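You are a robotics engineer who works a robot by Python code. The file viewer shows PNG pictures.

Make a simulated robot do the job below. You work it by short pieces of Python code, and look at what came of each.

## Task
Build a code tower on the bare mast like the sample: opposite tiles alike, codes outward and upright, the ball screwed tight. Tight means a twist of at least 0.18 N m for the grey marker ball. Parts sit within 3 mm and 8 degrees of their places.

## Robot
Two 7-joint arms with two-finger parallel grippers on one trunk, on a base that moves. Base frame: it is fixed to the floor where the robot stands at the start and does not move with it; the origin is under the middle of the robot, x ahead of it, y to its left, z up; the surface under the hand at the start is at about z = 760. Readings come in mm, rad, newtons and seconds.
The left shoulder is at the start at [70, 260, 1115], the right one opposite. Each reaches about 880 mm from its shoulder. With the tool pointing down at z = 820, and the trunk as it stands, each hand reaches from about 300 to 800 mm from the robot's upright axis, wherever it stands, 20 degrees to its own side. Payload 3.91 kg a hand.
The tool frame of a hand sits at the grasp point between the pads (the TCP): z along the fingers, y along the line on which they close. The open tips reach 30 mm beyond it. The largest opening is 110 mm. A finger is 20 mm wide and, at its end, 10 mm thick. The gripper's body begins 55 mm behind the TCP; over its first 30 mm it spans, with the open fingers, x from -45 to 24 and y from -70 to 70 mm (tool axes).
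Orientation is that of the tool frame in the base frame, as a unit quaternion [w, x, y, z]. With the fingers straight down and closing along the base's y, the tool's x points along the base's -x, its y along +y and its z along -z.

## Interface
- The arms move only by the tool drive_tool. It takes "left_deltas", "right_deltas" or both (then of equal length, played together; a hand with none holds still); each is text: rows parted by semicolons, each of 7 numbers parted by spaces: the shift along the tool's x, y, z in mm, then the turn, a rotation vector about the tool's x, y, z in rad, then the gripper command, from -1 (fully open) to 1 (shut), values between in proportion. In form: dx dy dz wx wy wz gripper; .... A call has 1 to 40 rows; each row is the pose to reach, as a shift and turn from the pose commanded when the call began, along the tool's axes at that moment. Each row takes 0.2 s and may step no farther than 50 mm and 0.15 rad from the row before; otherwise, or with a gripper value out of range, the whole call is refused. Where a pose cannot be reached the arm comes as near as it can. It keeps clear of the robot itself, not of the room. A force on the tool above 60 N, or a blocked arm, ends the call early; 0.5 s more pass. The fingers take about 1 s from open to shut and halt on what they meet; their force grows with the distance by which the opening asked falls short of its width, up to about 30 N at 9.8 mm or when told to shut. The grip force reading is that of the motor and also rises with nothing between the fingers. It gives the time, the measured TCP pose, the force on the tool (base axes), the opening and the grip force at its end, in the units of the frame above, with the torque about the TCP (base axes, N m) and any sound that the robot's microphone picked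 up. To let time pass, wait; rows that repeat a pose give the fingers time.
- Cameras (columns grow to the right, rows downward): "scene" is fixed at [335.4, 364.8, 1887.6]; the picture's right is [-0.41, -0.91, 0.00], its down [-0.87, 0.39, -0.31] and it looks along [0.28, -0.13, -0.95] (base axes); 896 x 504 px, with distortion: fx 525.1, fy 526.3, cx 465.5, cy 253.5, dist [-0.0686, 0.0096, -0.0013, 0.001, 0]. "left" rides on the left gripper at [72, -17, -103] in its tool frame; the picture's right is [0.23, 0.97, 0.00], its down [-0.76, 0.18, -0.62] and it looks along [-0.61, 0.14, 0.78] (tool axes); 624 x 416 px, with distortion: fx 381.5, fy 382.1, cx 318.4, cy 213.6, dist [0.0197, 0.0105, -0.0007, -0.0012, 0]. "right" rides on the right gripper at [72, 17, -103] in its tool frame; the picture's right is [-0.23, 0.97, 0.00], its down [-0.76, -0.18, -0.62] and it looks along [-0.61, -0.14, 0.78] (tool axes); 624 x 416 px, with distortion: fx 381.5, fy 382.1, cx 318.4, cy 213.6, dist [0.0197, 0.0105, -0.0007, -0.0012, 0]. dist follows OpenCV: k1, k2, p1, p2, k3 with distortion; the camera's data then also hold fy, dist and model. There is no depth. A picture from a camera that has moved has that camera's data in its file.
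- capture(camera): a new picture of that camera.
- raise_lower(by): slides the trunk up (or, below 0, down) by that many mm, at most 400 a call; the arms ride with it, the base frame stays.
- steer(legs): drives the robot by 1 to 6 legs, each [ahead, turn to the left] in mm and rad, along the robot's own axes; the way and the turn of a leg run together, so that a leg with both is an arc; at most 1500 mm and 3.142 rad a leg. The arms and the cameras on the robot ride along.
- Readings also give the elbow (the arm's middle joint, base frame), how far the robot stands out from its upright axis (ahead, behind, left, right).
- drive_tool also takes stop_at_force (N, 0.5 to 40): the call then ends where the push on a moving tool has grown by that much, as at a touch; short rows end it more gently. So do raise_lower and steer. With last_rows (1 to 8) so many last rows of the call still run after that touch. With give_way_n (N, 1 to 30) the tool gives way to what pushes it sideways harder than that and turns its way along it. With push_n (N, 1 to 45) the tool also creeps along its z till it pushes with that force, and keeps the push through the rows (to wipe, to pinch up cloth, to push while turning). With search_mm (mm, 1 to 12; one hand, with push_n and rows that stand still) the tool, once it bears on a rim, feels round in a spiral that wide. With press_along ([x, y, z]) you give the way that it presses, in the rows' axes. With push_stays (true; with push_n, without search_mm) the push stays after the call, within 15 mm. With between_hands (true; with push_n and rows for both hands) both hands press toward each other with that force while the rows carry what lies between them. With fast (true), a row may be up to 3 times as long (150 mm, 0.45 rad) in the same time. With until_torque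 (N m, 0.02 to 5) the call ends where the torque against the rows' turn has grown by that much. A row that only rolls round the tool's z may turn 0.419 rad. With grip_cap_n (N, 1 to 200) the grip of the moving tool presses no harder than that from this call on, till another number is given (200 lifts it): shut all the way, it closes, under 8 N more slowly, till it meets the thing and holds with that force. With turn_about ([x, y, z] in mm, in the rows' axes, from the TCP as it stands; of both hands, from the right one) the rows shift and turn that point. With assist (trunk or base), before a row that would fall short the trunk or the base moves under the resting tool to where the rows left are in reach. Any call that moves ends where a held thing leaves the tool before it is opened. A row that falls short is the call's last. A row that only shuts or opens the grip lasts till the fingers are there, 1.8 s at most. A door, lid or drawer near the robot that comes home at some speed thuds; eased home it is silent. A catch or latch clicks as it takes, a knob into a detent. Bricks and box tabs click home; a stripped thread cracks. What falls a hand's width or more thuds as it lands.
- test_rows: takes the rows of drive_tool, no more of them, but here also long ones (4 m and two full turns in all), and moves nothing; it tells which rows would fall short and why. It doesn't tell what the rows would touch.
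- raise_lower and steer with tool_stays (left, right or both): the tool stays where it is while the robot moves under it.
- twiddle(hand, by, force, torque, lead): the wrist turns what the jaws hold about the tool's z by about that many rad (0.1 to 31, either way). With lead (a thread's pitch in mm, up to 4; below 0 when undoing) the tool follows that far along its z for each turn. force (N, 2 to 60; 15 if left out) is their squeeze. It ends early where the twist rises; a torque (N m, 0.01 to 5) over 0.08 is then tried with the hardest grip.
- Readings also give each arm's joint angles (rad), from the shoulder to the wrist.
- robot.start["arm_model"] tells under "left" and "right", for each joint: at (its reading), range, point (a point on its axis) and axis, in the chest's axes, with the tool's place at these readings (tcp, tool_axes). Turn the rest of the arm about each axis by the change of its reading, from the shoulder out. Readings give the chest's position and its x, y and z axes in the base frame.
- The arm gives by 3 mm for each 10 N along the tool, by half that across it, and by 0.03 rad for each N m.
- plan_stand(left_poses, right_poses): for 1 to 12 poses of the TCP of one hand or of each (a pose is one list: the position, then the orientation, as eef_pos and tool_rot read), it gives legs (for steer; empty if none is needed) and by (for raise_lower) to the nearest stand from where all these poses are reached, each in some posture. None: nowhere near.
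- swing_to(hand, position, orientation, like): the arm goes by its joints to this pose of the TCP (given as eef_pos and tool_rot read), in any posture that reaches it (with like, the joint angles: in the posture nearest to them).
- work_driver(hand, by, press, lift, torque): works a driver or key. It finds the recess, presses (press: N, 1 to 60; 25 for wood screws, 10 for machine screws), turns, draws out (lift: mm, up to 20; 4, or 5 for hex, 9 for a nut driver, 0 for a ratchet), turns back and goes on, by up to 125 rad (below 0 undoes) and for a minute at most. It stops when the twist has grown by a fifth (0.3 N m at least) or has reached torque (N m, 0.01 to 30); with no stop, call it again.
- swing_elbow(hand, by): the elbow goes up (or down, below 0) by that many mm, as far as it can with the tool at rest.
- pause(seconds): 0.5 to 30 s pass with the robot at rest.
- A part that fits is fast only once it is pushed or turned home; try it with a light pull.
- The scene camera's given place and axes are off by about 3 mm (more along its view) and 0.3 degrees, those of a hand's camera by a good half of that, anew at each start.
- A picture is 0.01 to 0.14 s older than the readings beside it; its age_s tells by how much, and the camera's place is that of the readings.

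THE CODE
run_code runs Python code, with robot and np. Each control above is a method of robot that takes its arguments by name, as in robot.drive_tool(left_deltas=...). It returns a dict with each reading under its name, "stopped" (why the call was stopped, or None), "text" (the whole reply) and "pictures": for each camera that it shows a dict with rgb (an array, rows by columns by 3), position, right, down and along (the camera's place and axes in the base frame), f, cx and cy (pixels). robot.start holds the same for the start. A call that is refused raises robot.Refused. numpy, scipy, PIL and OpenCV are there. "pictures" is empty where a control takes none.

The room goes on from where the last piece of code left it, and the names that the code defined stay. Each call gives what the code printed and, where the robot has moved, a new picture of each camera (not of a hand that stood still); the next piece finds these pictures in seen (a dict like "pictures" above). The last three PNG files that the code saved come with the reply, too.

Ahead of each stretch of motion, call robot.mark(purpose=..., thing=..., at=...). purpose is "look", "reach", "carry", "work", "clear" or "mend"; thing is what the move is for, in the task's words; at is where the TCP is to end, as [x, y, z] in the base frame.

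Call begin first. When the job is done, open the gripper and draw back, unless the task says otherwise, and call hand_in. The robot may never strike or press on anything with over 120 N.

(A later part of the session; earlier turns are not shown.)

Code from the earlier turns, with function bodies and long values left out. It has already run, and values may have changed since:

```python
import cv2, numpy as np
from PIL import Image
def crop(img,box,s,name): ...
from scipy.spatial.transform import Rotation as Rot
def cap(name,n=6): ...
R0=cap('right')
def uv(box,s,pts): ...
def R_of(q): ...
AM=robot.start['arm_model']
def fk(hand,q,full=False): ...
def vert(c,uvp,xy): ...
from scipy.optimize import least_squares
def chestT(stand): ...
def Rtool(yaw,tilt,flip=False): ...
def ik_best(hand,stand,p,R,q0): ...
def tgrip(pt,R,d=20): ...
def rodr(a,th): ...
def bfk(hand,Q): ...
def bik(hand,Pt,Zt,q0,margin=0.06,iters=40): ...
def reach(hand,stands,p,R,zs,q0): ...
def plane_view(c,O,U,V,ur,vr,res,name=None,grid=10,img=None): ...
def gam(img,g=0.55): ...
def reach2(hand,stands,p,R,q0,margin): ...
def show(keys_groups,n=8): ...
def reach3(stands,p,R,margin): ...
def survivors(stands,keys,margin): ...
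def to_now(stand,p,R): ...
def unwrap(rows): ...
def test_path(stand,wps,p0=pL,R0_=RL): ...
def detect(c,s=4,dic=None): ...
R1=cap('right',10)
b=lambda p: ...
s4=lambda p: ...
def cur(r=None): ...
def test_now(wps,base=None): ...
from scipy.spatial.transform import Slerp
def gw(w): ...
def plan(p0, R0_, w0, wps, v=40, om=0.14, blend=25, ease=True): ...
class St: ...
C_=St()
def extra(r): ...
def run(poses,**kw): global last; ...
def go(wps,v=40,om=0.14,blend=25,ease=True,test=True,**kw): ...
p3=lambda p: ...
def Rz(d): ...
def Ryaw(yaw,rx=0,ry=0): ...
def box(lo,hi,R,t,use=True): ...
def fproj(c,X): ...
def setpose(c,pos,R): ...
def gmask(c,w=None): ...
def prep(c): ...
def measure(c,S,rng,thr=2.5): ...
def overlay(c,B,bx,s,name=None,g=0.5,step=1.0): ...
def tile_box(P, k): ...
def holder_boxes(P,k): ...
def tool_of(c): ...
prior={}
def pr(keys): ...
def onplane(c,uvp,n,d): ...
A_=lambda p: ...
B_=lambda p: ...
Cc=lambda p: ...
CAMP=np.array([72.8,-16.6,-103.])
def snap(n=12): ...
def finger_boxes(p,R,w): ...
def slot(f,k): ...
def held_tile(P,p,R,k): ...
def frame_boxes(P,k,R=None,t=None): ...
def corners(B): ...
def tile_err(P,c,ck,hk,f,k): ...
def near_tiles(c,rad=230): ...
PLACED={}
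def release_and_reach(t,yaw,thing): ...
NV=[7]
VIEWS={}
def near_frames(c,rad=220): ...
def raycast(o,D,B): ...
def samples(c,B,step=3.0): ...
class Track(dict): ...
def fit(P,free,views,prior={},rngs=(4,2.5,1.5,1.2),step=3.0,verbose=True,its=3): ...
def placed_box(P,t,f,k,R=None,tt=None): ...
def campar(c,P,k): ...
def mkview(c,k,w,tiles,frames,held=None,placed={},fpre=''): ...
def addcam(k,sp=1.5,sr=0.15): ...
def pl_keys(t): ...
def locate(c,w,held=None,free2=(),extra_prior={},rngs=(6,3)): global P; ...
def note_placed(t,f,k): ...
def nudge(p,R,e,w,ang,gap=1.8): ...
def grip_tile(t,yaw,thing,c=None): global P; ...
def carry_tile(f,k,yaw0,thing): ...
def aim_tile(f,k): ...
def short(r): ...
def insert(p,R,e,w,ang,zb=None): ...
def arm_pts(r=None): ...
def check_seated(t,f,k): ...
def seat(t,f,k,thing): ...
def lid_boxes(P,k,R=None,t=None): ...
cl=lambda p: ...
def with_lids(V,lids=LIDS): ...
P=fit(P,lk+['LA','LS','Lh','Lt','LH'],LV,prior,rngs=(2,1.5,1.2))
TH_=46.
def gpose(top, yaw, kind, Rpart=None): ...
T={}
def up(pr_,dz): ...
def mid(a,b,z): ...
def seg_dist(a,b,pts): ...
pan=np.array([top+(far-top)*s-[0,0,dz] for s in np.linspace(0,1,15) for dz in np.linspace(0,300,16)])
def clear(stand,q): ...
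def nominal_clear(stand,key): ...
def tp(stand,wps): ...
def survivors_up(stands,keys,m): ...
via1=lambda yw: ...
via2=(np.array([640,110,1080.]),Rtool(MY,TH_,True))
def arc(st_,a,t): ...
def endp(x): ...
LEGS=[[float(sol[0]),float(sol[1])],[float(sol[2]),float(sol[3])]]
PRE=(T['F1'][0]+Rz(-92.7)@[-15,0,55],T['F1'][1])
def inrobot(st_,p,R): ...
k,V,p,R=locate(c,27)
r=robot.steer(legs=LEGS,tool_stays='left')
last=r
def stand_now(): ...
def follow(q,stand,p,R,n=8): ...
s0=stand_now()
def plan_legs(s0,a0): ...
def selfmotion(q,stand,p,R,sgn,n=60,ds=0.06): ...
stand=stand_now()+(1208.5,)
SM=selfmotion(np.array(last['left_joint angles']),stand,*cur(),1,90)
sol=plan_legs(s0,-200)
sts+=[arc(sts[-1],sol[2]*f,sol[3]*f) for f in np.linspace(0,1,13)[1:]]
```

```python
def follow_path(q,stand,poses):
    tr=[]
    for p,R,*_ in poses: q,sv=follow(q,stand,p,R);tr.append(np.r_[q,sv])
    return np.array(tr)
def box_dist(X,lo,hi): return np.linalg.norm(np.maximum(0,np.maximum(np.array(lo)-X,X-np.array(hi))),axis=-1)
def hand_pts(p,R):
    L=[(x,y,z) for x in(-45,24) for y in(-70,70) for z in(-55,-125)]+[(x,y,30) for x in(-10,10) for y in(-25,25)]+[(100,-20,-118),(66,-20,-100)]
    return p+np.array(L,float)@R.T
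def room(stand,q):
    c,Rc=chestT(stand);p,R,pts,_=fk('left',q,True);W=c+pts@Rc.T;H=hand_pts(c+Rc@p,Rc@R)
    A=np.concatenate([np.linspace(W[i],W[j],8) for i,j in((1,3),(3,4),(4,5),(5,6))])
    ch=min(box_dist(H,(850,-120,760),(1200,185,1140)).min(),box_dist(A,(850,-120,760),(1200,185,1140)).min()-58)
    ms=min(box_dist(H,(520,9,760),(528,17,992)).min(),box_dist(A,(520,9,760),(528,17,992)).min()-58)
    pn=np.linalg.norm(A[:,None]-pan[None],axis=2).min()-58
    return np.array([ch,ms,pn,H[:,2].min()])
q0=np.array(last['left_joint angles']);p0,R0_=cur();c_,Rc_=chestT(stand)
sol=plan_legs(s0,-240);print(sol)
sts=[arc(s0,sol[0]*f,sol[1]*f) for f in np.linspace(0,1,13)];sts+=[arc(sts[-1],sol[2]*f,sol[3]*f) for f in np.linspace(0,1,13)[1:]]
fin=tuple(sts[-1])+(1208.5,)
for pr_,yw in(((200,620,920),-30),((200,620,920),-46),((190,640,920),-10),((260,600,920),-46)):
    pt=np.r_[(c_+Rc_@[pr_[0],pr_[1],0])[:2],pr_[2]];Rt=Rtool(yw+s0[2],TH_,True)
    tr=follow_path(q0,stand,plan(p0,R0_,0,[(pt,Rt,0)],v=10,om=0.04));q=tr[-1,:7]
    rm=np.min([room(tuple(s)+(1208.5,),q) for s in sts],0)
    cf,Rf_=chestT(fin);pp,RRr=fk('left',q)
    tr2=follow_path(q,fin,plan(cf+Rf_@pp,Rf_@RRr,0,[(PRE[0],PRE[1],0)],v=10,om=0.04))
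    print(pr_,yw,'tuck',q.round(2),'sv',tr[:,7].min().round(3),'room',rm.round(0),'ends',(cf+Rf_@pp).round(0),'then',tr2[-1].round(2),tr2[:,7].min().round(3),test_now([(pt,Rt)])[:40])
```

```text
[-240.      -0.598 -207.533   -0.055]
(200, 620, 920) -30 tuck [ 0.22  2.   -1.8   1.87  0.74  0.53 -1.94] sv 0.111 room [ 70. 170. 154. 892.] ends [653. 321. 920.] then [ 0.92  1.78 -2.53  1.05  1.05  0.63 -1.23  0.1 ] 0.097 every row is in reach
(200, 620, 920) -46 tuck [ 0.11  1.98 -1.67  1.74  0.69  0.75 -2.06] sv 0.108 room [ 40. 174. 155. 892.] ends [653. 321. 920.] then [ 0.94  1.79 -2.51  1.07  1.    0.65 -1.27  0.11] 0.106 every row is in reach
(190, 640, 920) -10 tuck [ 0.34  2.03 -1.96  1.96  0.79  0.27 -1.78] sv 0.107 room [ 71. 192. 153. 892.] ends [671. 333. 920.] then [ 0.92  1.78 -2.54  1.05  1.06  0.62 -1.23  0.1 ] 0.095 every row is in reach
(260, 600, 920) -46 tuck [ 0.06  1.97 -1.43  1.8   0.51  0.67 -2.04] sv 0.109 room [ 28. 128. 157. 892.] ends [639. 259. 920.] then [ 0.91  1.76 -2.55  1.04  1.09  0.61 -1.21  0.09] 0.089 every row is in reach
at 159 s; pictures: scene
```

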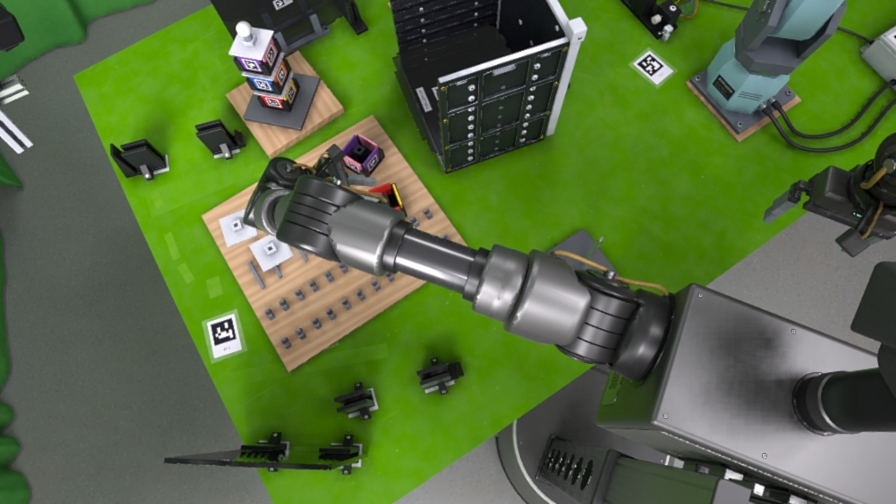

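```python
pt=np.r_[(c_+Rc_@[190,640,0])[:2],920];Rt=Rtool(-10+s0[2],TH_,True)
C_.p,C_.R=cur()
robot.mark(purpose='mend',thing='frame with red and yellow tiles',at=pt.tolist())
go([(pt,Rt,27)])
q=np.array(last['left_joint angles']);print(q,last['left_elbow'])
s0=stand_now();sol=plan_legs(s0,-240)
sts=[arc(s0,sol[0]*f,sol[1]*f) for f in np.linspace(0,1,13)];sts+=[arc(sts[-1],sol[2]*f,sol[3]*f) for f in np.linspace(0,1,13)[1:]]
fin=tuple(sts[-1])+(1208.5,)
print(sol,np.min([room(tuple(s)+(1208.5,),q) for s in sts],0))
for a,zl,yw in(('F1','M822',-88),):
    print(tp(fin,[PRE,T[a],up(T[a],80),via1(yw),via2,T['M1060'],T['M1010'],T['M960'],T[zl],(T[zl][0]+[0,60,60],T[zl][1]),via1(-60),up(T['L3'],80)]))
```

```text
t 160.5 p [742.3 339.4 920.1] F [-0.7, 0.2, 0.2] w 26.9 stop None | cmd [742.4 339.2 920. ] []
[ 0.339  2.026 -1.979  1.962  0.815  0.272 -1.796] [602.4, 447.0, 1335.4]
[-240.      -0.598 -207.528   -0.055] [ 75.052 192.098 152.496 892.311]
every row is in reach
at 161 s; pictures: scene, left
```

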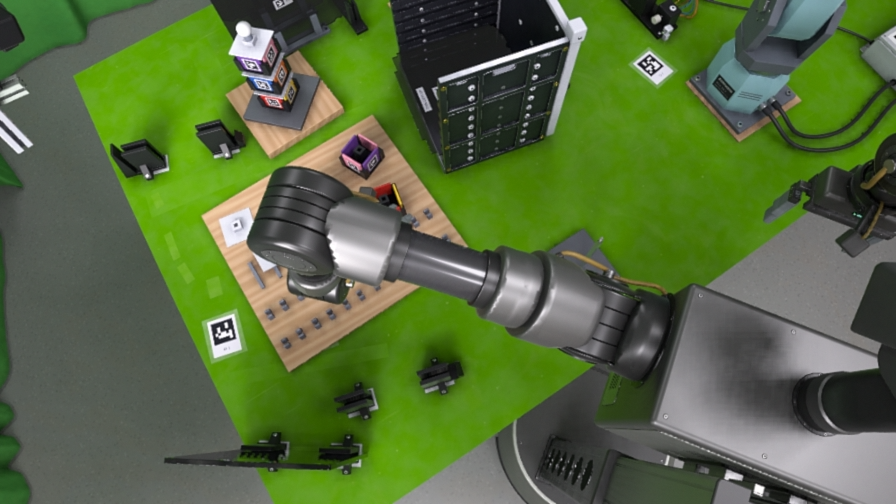

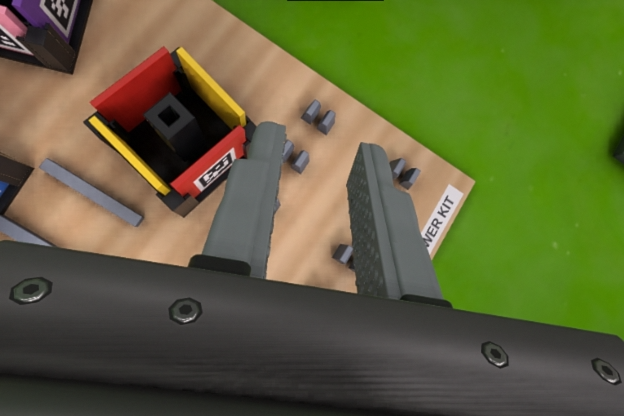

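```python
robot.mark(purpose='reach',thing='frame with red and yellow tiles',at=[671,333,920])
r=robot.steer(legs=[[float(sol[0]),float(sol[1])],[float(sol[2]),float(sol[3])]]);last=r;print(r['text'])
print(stand_now())
```

```text
time: 164.4
left_eef_pos: [674.2, 334.9, 919.3]
left_tool_rot: [-0.285, -0.629, 0.673, -0.266]
left_contact_force: [0.2, -0.2, 0.0]
left_wrist_torque: [0.07, -0.02, 0.03]
left_grip_width: 26.9
left_finger_force: 0.0
left_joint angles: [0.335, 2.028, -1.974, 1.958, 0.808, 0.279, -1.789]
left_elbow: [627.8, 505.6, 1338.3]
right_eef_pos: [51.9, 137.1, 1209.1]
right_tool_rot: [-0.003, 0.667, 0.745, 0.002]
right_contact_force: [-0.9, -0.2, 0.2]
right_wrist_torque: [0.0, -0.01, 0.02]
right_grip_width: 109.9
right_finger_force: 0.0
right_joint angles: [2.278, 0.045, -1.346, 2.021, -1.428, 0.74, -2.597]
right_elbow: [-189.4, 70.4, 1459.8]
trunk travel left (down, up): [-719.0, 221.0]
robot x, y, heading: [17.6, 457.6, -1.462]
stands out: [438.0, 284.0, 710.0, 323.0]
chest position: [18.3, 450.1, 1209.6]
chest axes: [[0.1075, -0.9942, -0.0012], [0.9942, 0.1075, -0.0005], [0.0006, -0.0011, 1.0]]
(17.6, 457.6, np.float64(-83.82874720472657))
at 164 s; pictures: scene, right, left
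```

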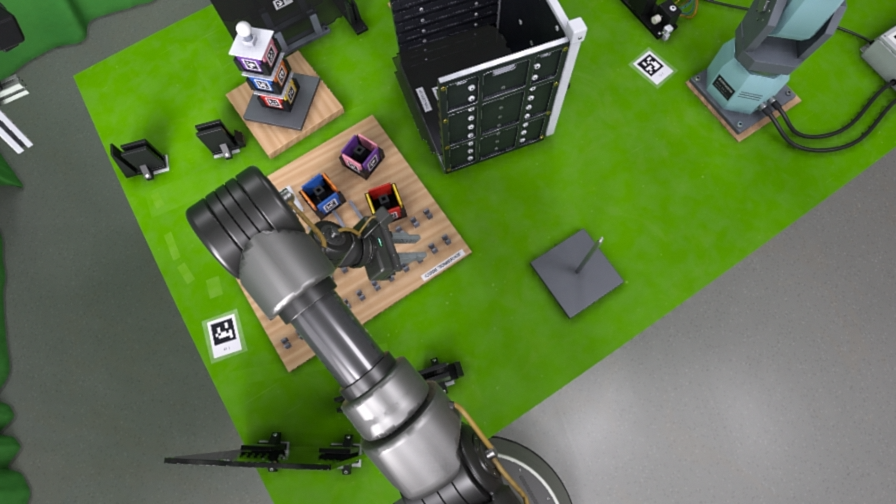

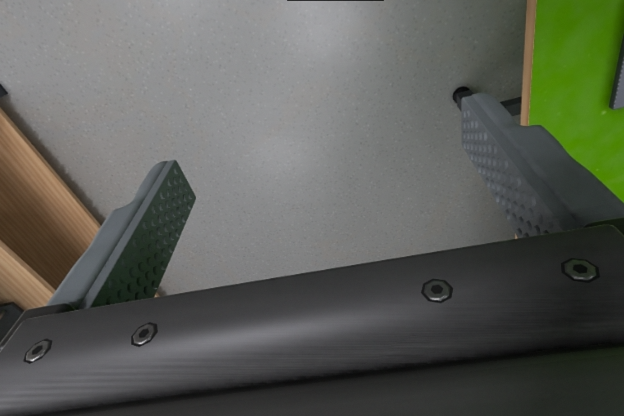

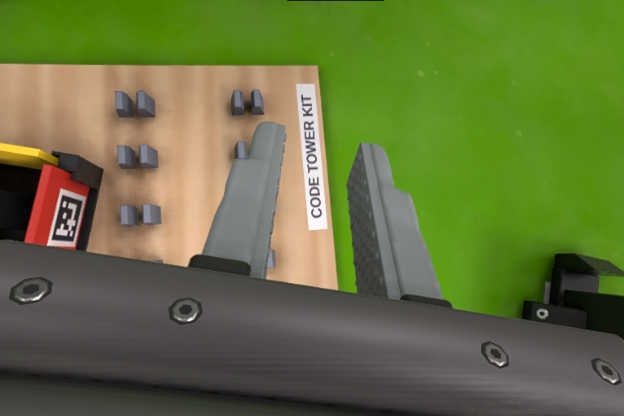

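```python
C_.p,C_.R=cur()
ZS=P['z0']+P['Hs']
G=gpose((P['F1x'],P['F1y'],ZS),P['F1yaw']-90,'F')
robot.mark(purpose='reach',thing='frame with red and yellow tiles',at=G[0].tolist())
go([(G[0]+[-30,0,62],G[1],27),(G[0]+[0,0,40],G[1],27)],blend=20)
def status(): 
    q=np.array(last['left_joint angles']);st_=tuple(last['chest position'][:2])+(stand_now()[2],last['chest position'][2])
    print('  q',q.round(2),'elbow',last['left_elbow'],'room chassis/mast/panel/zmin',room(st_,q).round(0))
status()
c=snap(16);k,V,p,R=locate(c,27,rngs=(10,5,3));pr(addcam(k)+['F1x','F1y','F1yaw'])
overlay(*V(P),(170,40,470,300),3.5,'a.png',0.5);
```

```text
t 166.8 p [834.4 355.1 879.2] F [0.9, -0.3, 0.5] w 26.9 stop None | cmd [835.8 353.5 878.3] []
  q [ 0.86  1.72 -2.53  1.05  1.09  0.55 -1.21] elbow [650.8, 497.5, 1215.7] room chassis/mast/panel/zmin [140. 418. 136. 851.]
  fit n/px [(991, 0.24)]
  c54 tool [834.91 354.74 881.07] vs cmd [-0.91  1.23  2.76] [ 0.07  0.12 -0.15]
{'c54x': -0.34, 'c54y': -0.6, 'c54z': 2.08, 'c54rx': -0.11, 'c54ry': 0.14, 'c54rz': -0.07, 'F1x': 835.44, 'F1y': 339.67, 'F1yaw': -2.5}
at 167 s; pictures: scene, left, a.png
```

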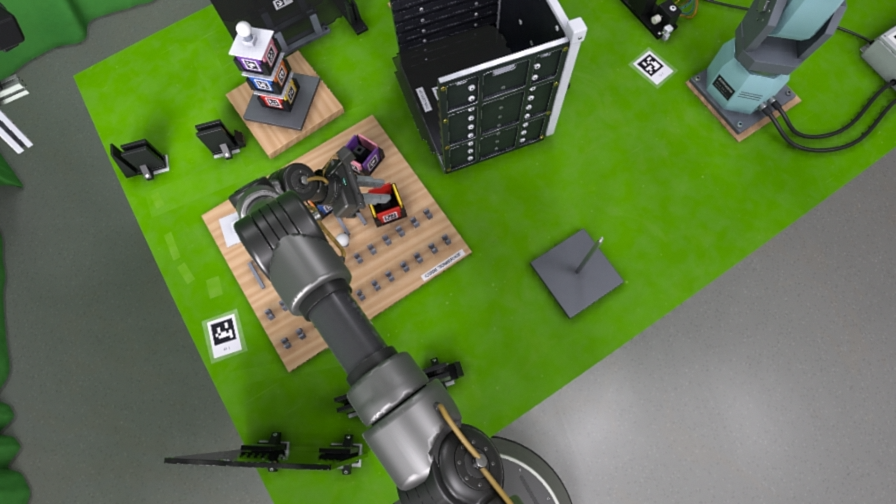

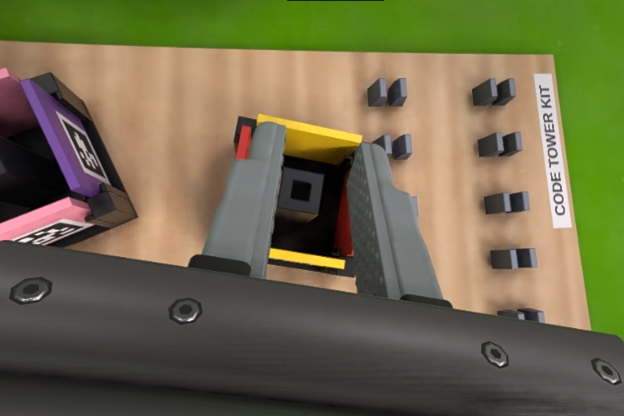

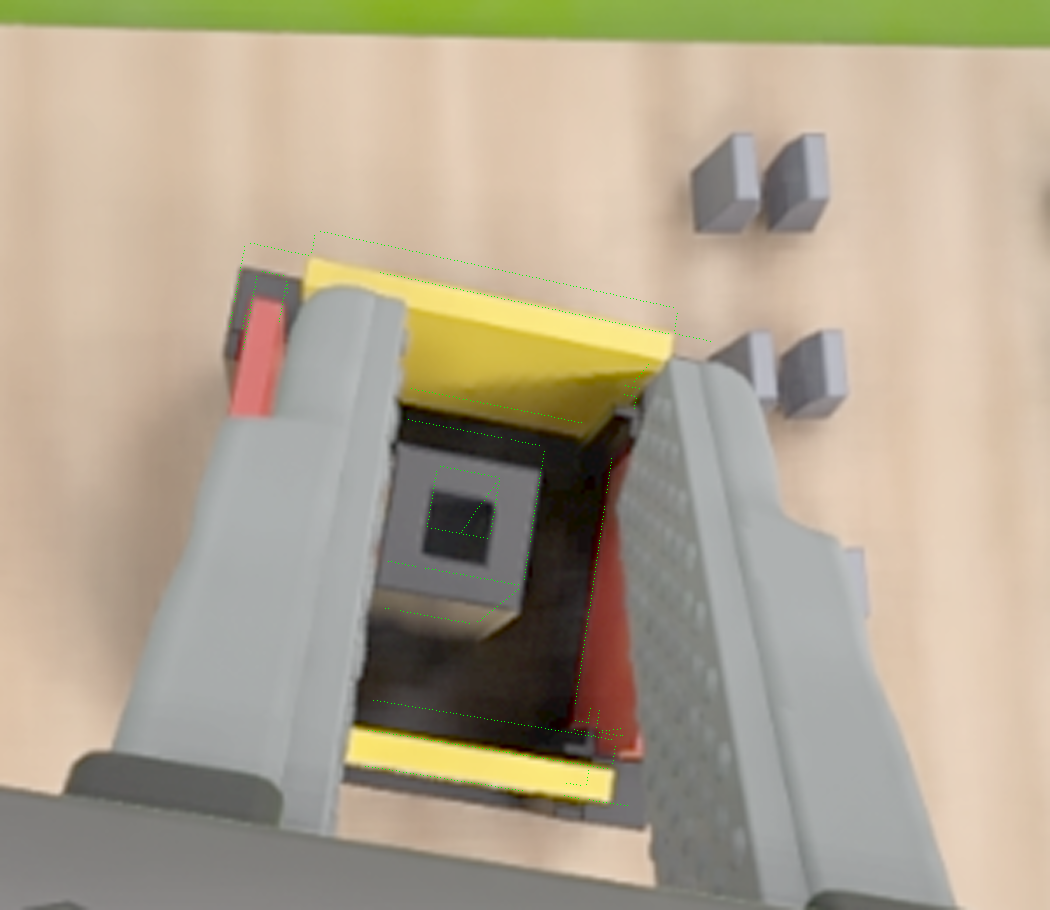

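```python
c54,V54=c,V
Q=dict(P);Q['F1y']+=3.5
for a in('_o','_a','_l'):
    for t in PLACED: Q[t+a]=0.
pk=sum([pl_keys(t) for t in PLACED if PLACED[t][0]=='F1'],[])
Q=fit(Q,addcam('c54')+['F1x','F1y','F1yaw']+pk,[V54],prior,rngs=(3,2,1.2),step=2)
print({k:round(Q[k],2) for k in addcam('c54')+['F1x','F1y','F1yaw','F3x','F3y','F3yaw']})
overlay(*V54(Q),(0,40,470,300),2.8,'a.png',0.5);
overlay(*VIEWS['c53'][1](P),(0,40,470,300),2.8,'b.png',0.5);
```

```text
fit n/px [(1017, 0.25)]
{'c54x': np.float64(-2.51), 'c54y': np.float64(-1.54), 'c54z': np.float64(1.55), 'c54rx': np.float64(0.02), 'c54ry': np.float64(-0.3), 'c54rz': np.float64(0.13), 'F1x': np.float64(835.02), 'F1y': np.float64(342.77), 'F1yaw': np.float64(-2.11), 'F3x': np.float64(971.82), 'F3y': np.float64(350.08), 'F3yaw': np.float64(32.32)}
at 167 s; pictures: a.png, b.png
```

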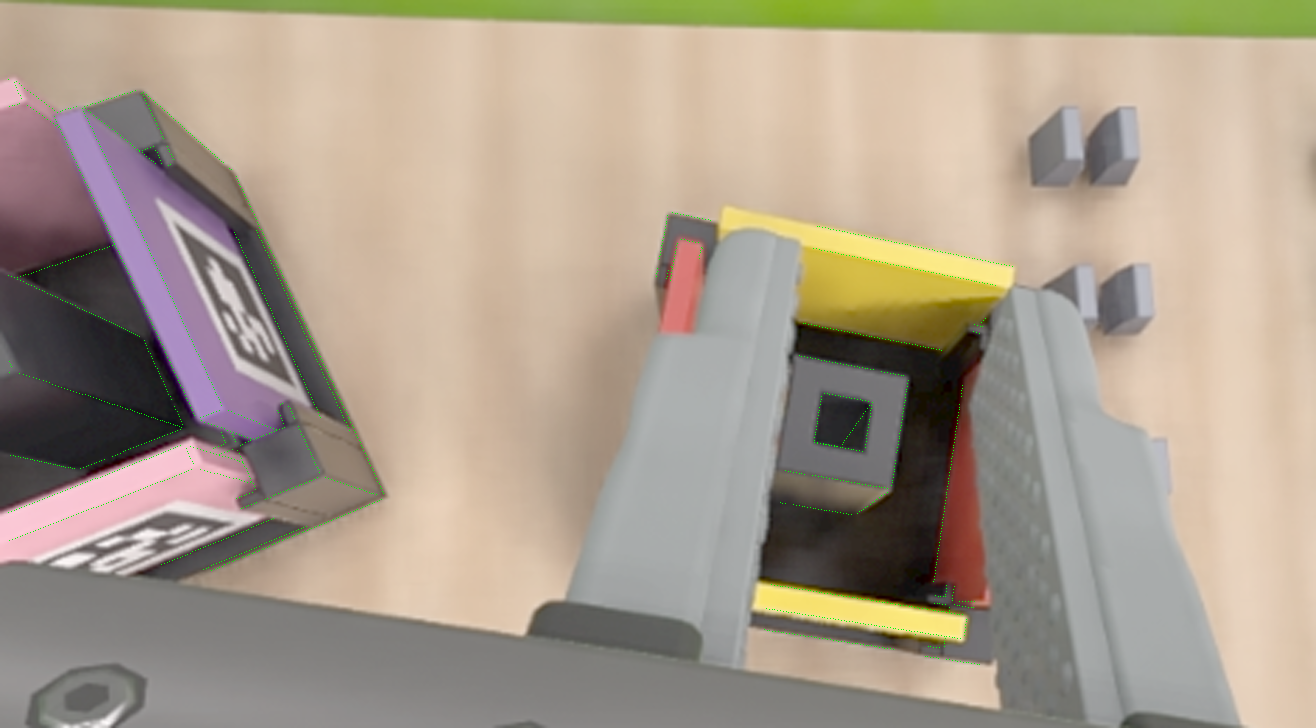

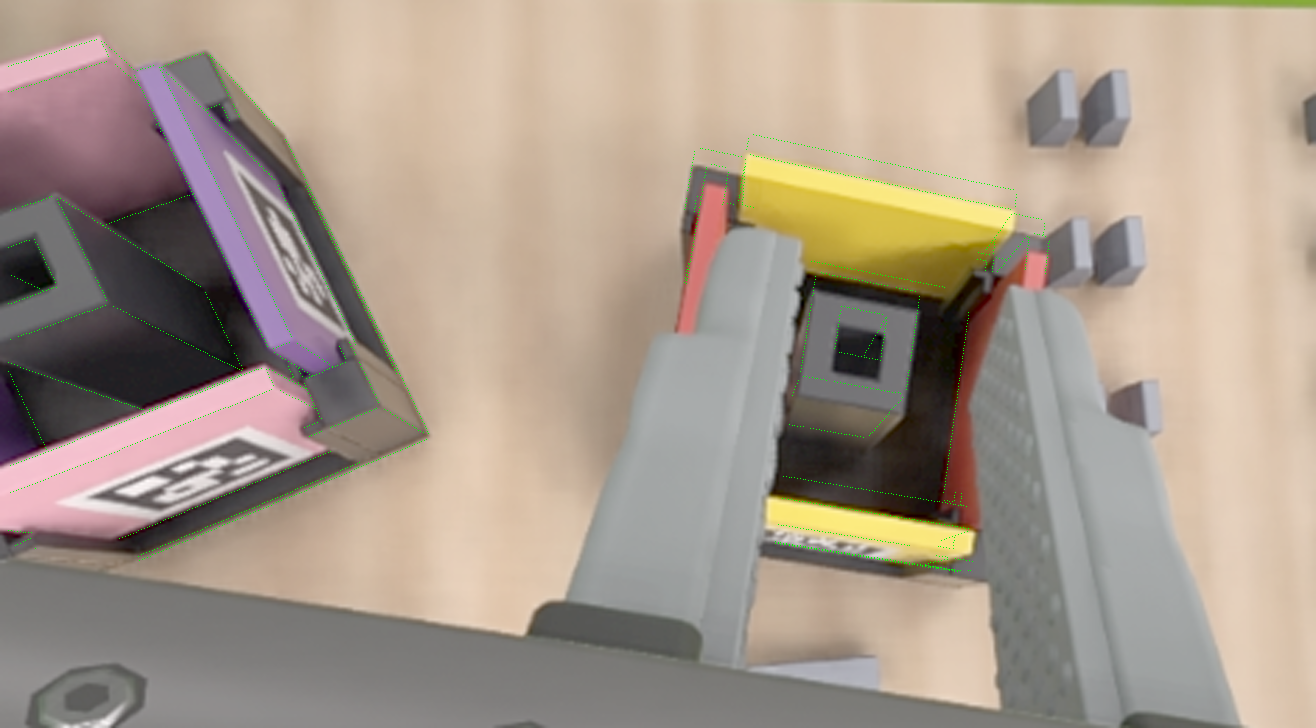

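```python
P=Q;P['F1y']-=2.0;P['F3y']-=2.0;P['c54y']-=2.0
cam=addcam('c54',3,0.15)
P=fit(P,cam+['F1x','F1y','F1yaw']+pk,[V54],dict(prior,F1x=(835.3,0.5),F1y=(340.7,0.5)),rngs=(2,1.2),step=2)
p,R=tool_of(campar(c54,P,'c54'));pr(cam+['F1x','F1y','F1yaw']);print(p,np.degrees(Rot.from_matrix(R@C_.R.T).as_rotvec()))
C_.p=p;C_.R=Slerp([0,1],Rot.from_matrix([C_.R,R]))(0.5).as_matrix()
G=gpose((P['F1x'],P['F1y'],ZS),P['F1yaw']-90,'F')
robot.mark(purpose='reach',thing='frame with red and yellow tiles',at=G[0].tolist())
go([(G[0]+[0,0,27],G[1],27),(G[0],G[1],27)],v=9,blend=5,stop_at_force=6)
status()
c=snap(16)
def relocate(c,w,boxes_fn,free2=(),rngs=(5,3),sp=2.5,pri={}):
    global P
    NV[0]+=1;k='c%d'%NV[0];c['gam']=0.6;c.pop('g',None)
    def V(P):
        cc=campar(c,P,k);pt,Rt=tool_of(cc);return cc,boxes_fn(P,pt,Rt)+finger_boxes(pt,Rt,w)
    cam=addcam(k,sp)
    # start from the commanded pose
    cp=c['cmd'][0]+c['cmd'][1]@CAMP-np.array(c['position'])
    for a,v in zip('xyz',cp): P[k+a]=v
    P=fit(P,cam,[V],prior,rngs=rngs,verbose=False)
    P=fit(P,cam+list(free2),[V],dict(prior,**pri),rngs=(2.5,1.5,1.2),step=2)
    VIEWS[k]=(c,V);p,R=tool_of(campar(c,P,k))
    print(' ',k,'tool',p.round(2),'vs cmd',(p-C_.p).round(2),np.degrees(Rot.from_matrix(R@C_.R.T).as_rotvec()).round(2))
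    return k,V,p,R
def loaded(P,f,R=None,t=None):
    B=frame_boxes(P,f,R,t)
    for tn,(ff,kk) in PLACED.items():
        if ff==f: B+=placed_box(P,tn,f,kk,R,t)
    return B
k,V,p,R=relocate(c,27,lambda P,pt,Rt:loaded(P,'F1')+loaded(P,'F3'),['F1x','F1y','F1yaw']+pk,pri={a:(P[a],0.5) for a in('F1x','F1y','F1yaw')})
print(Rz(-(P['F1yaw']-90))@(p-[P['F1x'],P['F1y'],ZS]))
overlay(*V(P),(130,60,500,310),3.2,'a.png',0.5);
```

```text
fit n/px [(1013, 0.25)]
{'c54x': -2.59, 'c54y': -3.58, 'c54z': 1.57, 'c54rx': 0.03, 'c54ry': -0.31, 'c54rz': 0.14, 'F1x': 835.01, 'F1y': 340.75, 'F1yaw': -2.11}
[833.729 351.991 880.37 ] [ 0.206 -0.337  0.058]
t 169.0 p [835.5 356.8 836.7] F [0.5, 0.3, 0.0] w 26.9 stop None | cmd [835.5 354.3 838.3] []
  q [ 1.58  1.93 -2.58  1.14  0.23  0.78 -1.83] elbow [629.6, 566.3, 1184.7] room chassis/mast/panel/zmin [142. 420. 114. 810.]
  fit n/px [(1101, 0.22)]
  c55 tool [834.97 353.5  838.55] vs cmd [-0.55 -0.84  0.24] [ 0.31 -0.23  0.22]
[-12.613  -0.963  11.239]
at 169 s; pictures: scene, left, a.png
```

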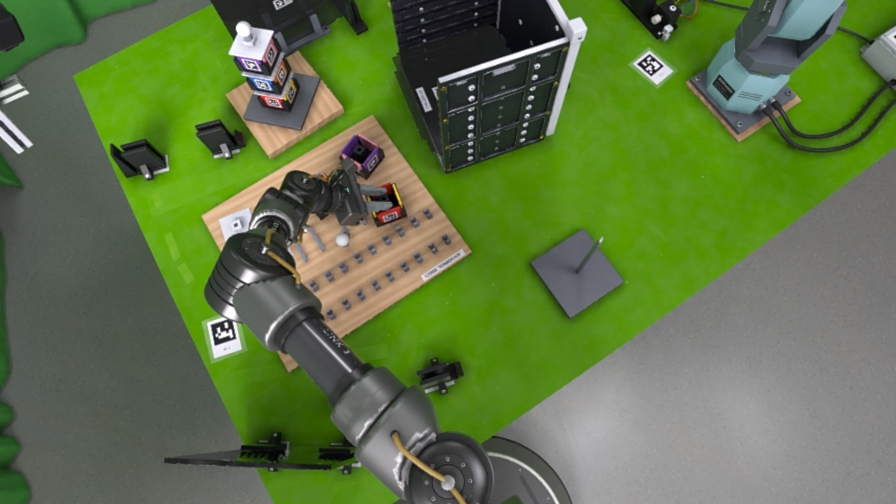

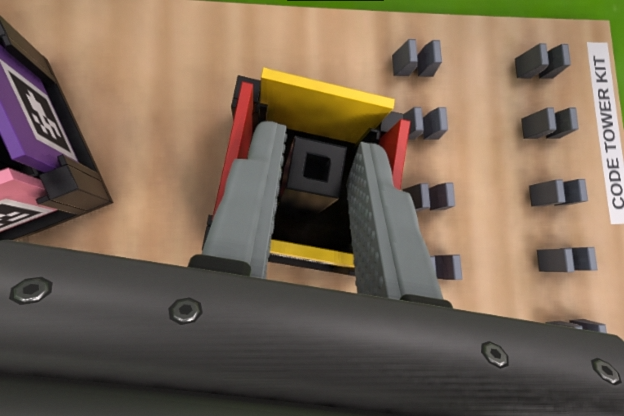

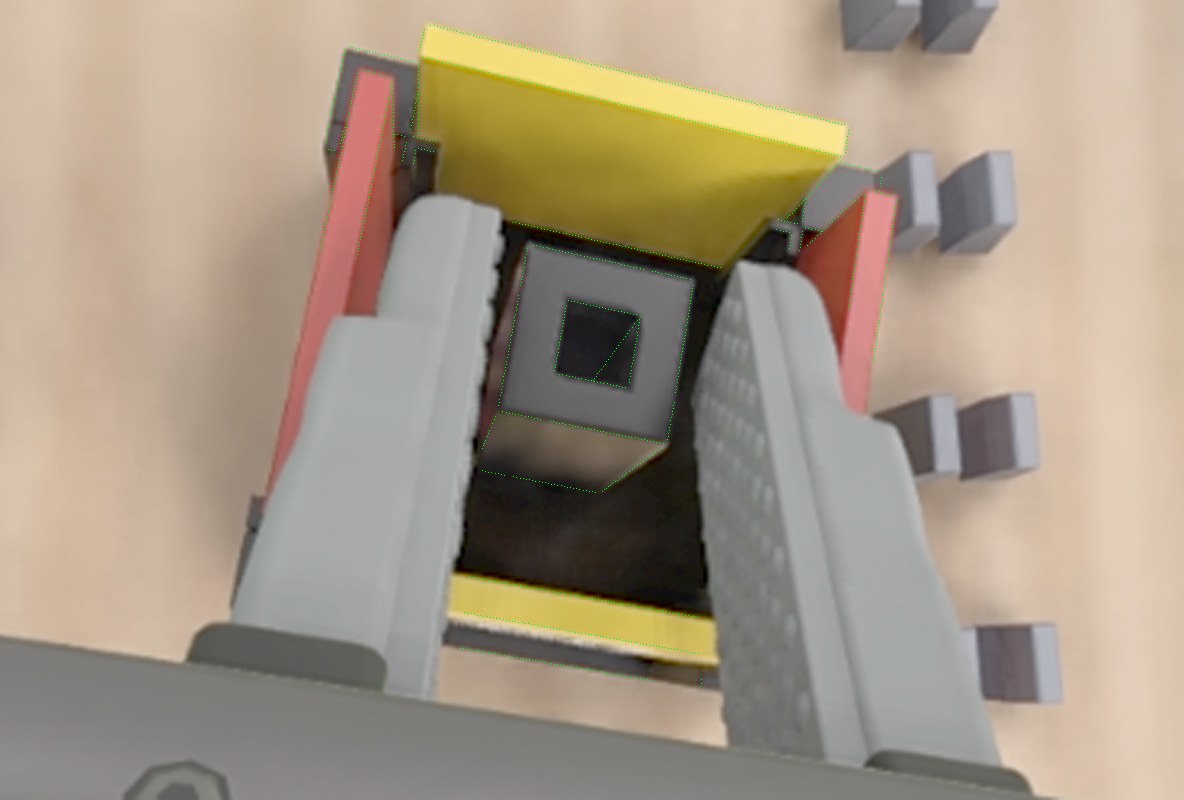

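```python
C_.p=p
run([(C_.p,C_.R,0)])
RT0=Rtool(0,TH_,True)
def held_pose(P,pt,Rt,H,spin=90):
    L=Rt@RT0.T;R=L@Ryaw(P['gyaw'],P['grx'],P['gry'])@Rz(spin);top=pt+L@np.array([P['gx'],P['gy'],P['gz']])
    return R,top-R@np.array([0,0,H])
c=snap(16)
k,V,p,R=relocate(c,19,lambda P,pt,Rt:loaded(P,'F1')+loaded(P,'F3'),['F1x','F1y','F1yaw']+pk,pri={a:(P[a],1.5) for a in('F1x','F1y','F1yaw')})
def set_hold(p,R,Rpart,top,spin=90):
    L=R@RT0.T;g=L.T@(top-p);M=L.T@Rpart@Rz(-spin);yaw=np.degrees(np.arctan2(M[1,0],M[0,0]));rv=np.degrees(Rot.from_matrix(Rz(-yaw)@M).as_rotvec())
    P.update(gx=g[0],gy=g[1],gz=g[2],gyaw=yaw,grx=rv[0],gry=rv[1]);pr(GK)
    prior.update(gx=(g[0],0.5),gy=(g[1],0.5),gz=(g[2],0.4),gyaw=(yaw,0.5),grx=(rv[0],0.3),gry=(rv[1],0.3))
GK=['gx','gy','gz','gyaw','grx','gry']
set_hold(p,R,Rz(P['F1yaw']),np.array([P['F1x'],P['F1y'],ZS]))
C_.p=p
D=np.array([(tool_of(campar(c_,P,k_))[0]-np.array(c_['r']['left_eef_pos']),np.array([P[k_+a] for a in 'xyz'])) for k_,(c_,_) in VIEWS.items()])
print('vision-reading',D[:,0].mean(0),D[:,0].std(0),'camera',D[:,1].mean(0),D[:,1].std(0))
```

```text
t 169.6 p [835.7 356.9 836.6] F [0.2, -0.8, 0.3] w 19.5 stop None | cmd [835.  353.5 838.5] []
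  fit n/px [(1043, 0.21)]
  c56 tool [835.17 353.61 838.5 ] vs cmd [ 0.2   0.11 -0.05] [ 0.3  -0.18  0.2 ]
{'gx': 12.76, 'gy': 0.37, 'gz': -11.13, 'gyaw': -0.6, 'grx': -0.17, 'gry': -0.3}
vision-reading [-0.092 -0.576  1.388] [0.804 0.933 0.76 ] camera [-0.462 -0.7    0.371] [0.808 1.012 0.729]
at 170 s; pictures: scene, left
```

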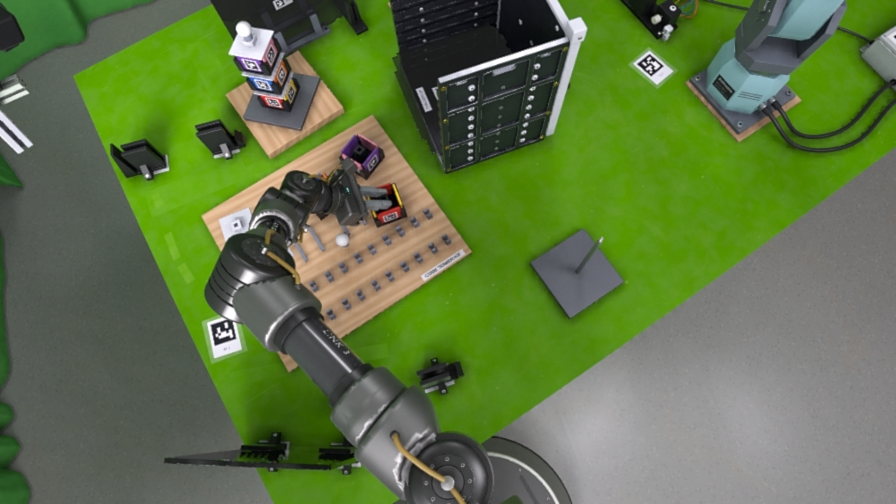

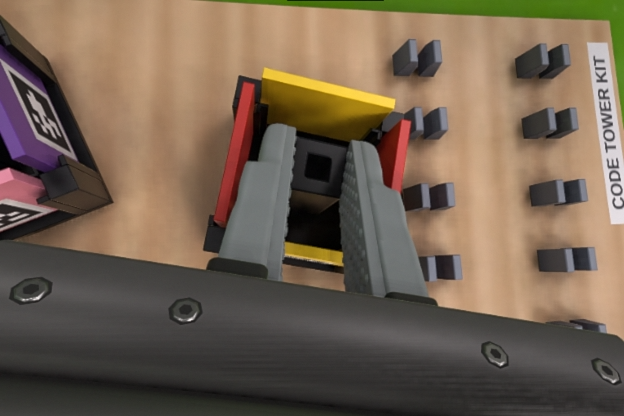

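```python
def mast_boxes(P):
    R=Rz(P['Myaw']);t=np.array([P['Mx'],P['My'],0.])
    return [box((-P['MA'],-P['MA'],P['Mz']-P['Mt']),(P['MA'],P['MA'],P['Mz']),R,t),box((-P['Mw'],-P['Mw'],P['Mz']),(P['Mw'],P['Mw'],P['Mh']),R,t)]
P.update(Mx=525.,My=12.,Myaw=9.3,MA=75.,Mz=768.,Mt=8.,Mw=4.,Mh=965.)
for c_ in(R0,R1): c_['hand']='right';c_['gam']=0.6
def VR(c_,k_):
    blk=dict(c_,block=[[(0,310),(624,222),(624,416),(0,416)],[(455,85),(624,180),(624,260),(455,260)]])
    return lambda P:(campar(blk,P,k_),mast_boxes(P))
S4=cap('scene',8)
VS4=lambda P:(campar(S4,P,'cs'),mast_boxes(P))
MV=[VS4,VR(R0,'r0'),VR(R1,'r1')]
P=fit(P,['Mx','My','Myaw'],[VS4],prior,rngs=(4,2));pr(['Mx','My','Myaw'])
P=fit(P,addcam('r0',2.5,0.2)+addcam('r1',2.5,0.2),MV,prior,rngs=(6,3))
P=fit(P,addcam('r0',2.5,0.2)+addcam('r1',2.5,0.2)+['Mx','My','Myaw','MA','Mz','Mt','Mw'],MV,dict(prior,Mz=(768,2),MA=(75,0.3)),rngs=(2,1.5,1.2),step=2)
pr(addcam('r0',2.5,0.2)+addcam('r1',2.5,0.2));pr(['Mx','My','Myaw','MA','Mz','Mt','Mw']+addcam('cs',4,0.35))
cr1=campar(R1,P,'r1');print(vert(cr1,uv((270,0),6,[(446,547)])[0],(P['Mx'],P['My'])))
ims=[plane_view(cr1,(P['Mx'],P['My'],0),(0,-1,0),(0,0,1),(-15,15),(945,1005),0.07,None,5,gam(R1['rgb'],0.6)),plane_view(campar(S4,P,'cs'),(P['Mx'],P['My'],0),(-0.88,-0.47,0),(0,0,1),(-15,15),(945,1005),0.07,None,5,gam(S4['rgb'],0.6))]
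Image.fromarray(np.hstack(ims)).save('a.png')
```

```text
fit n/px [(147, 0.3)]
{'Mx': 524.08, 'My': 11.55, 'Myaw': 9.03}
  fit n/px [(147, 0.29), (272, 0.27), (143, 0.1)]
  fit n/px [(213, 0.15), (400, 0.1), (206, 0.08)]
{'r0x': -0.53, 'r0y': -1.8, 'r0z': 0.21, 'r0rx': 0.0, 'r0ry': 0.07, 'r0rz': -0.06, 'r1x': -0.06, 'r1y': -1.38, 'r1z': 0.73, 'r1rx': -0.06, 'r1ry': 0.01, 'r1rz': 0.01}
{'Mx': 523.96, 'My': 12.04, 'Myaw': 9.05, 'MA': 74.65, 'Mz': 767.44, 'Mt': 10.0, 'Mw': 4.02, 'csx': 1.57, 'csy': 0.91, 'csz': -0.67, 'csrx': 0.09, 'csry': 0.17, 'csrz': 0.11}
[523.985  12.4   991.544]
at 170 s; pictures: a.png
```

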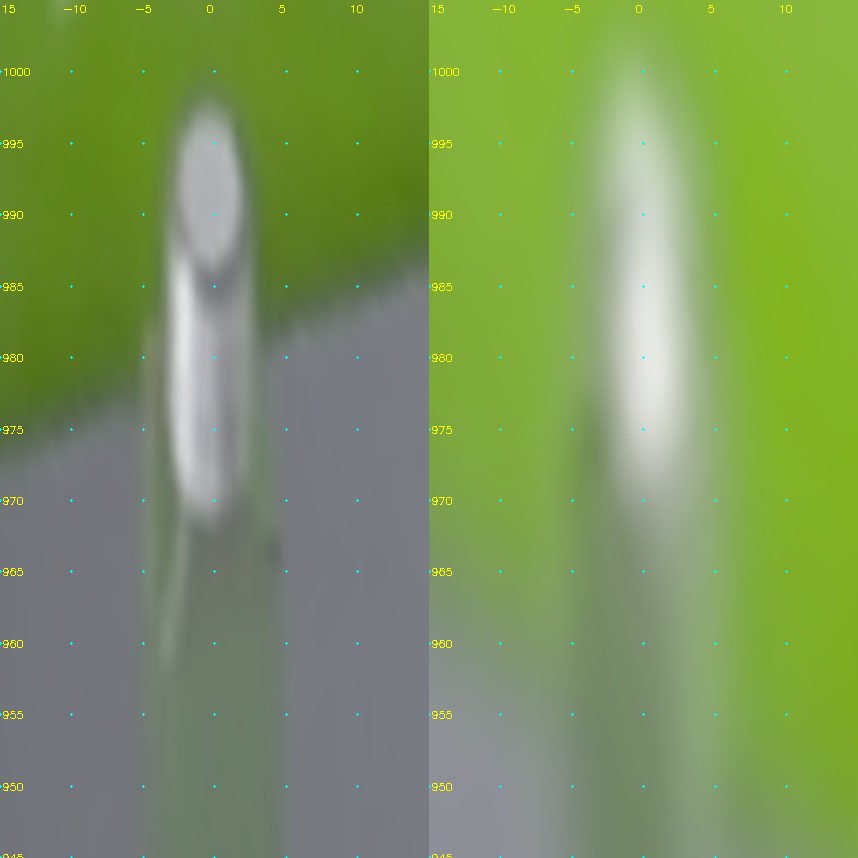

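```python
P.update(Mtop=992.,Mh=968.)
def mast_pose(zbot,H,off=(0,0)):
    # TCP that puts the held part upright on the mast's axis with its underside at zbot; off=(forward,left) in the approach's axes
    L=Rz(P['Myaw']-90)@Ryaw(P['gyaw'],P['grx'],P['gry']).T
    top=np.array([P['Mx'],P['My'],zbot+H])+Rz(P['Myaw']-90)@[off[0],off[1],0]
    return top-L@np.array([P['gx'],P['gy'],P['gz']]),L@RT0
H=P['Hs']
robot.mark(purpose='carry',thing='frame with red and yellow tiles',at=mast_pose(770,H)[0].tolist())
A1=mast_pose(1017,H,(-12,160))
go([(C_.p+[0,0,85],C_.R,0),(np.array([765,215,1040]),A1[1],0),(A1[0],A1[1],0)],v=[22,36,36],blend=[25,60])
status();cA=snap(16)
A2=mast_pose(1000,H,(0,78))
go([(A2[0],A2[1],0)],v=30)
status();cB=snap(24)
crop(gam(cA['rgb'],0.7),(312,0,624,330),3,'a.png');crop(gam(cB['rgb'],0.7),(312,60,624,330),3.5,'b.png')
```

```text
t 173.9 p [ 679.7   65.5 1081.7] F [0.7, -0.5, -1.6] w 19.4 stop None | cmd [ 677.6   61.5 1082.4] []
  q [ 0.63  1.88 -0.72  1.99 -0.64 -0.06 -1.22] elbow [644.9, 487.6, 1301.2] room chassis/mast/panel/zmin [ 107.  145.  151. 1054.]
t 175.3 p [ 599.3   41.1 1064.1] F [-0.4, -0.6, -0.7] w 19.4 stop None | cmd [ 598.5   36.8 1065.4] []
  q [ 0.55  1.71 -0.49  2.18 -0.88 -0.3  -1.04] elbow [659.2, 447.1, 1256.9] room chassis/mast/panel/zmin [ 185.   67.  150. 1037.]
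at 175 s; pictures: scene, left, a.png, b.png
```

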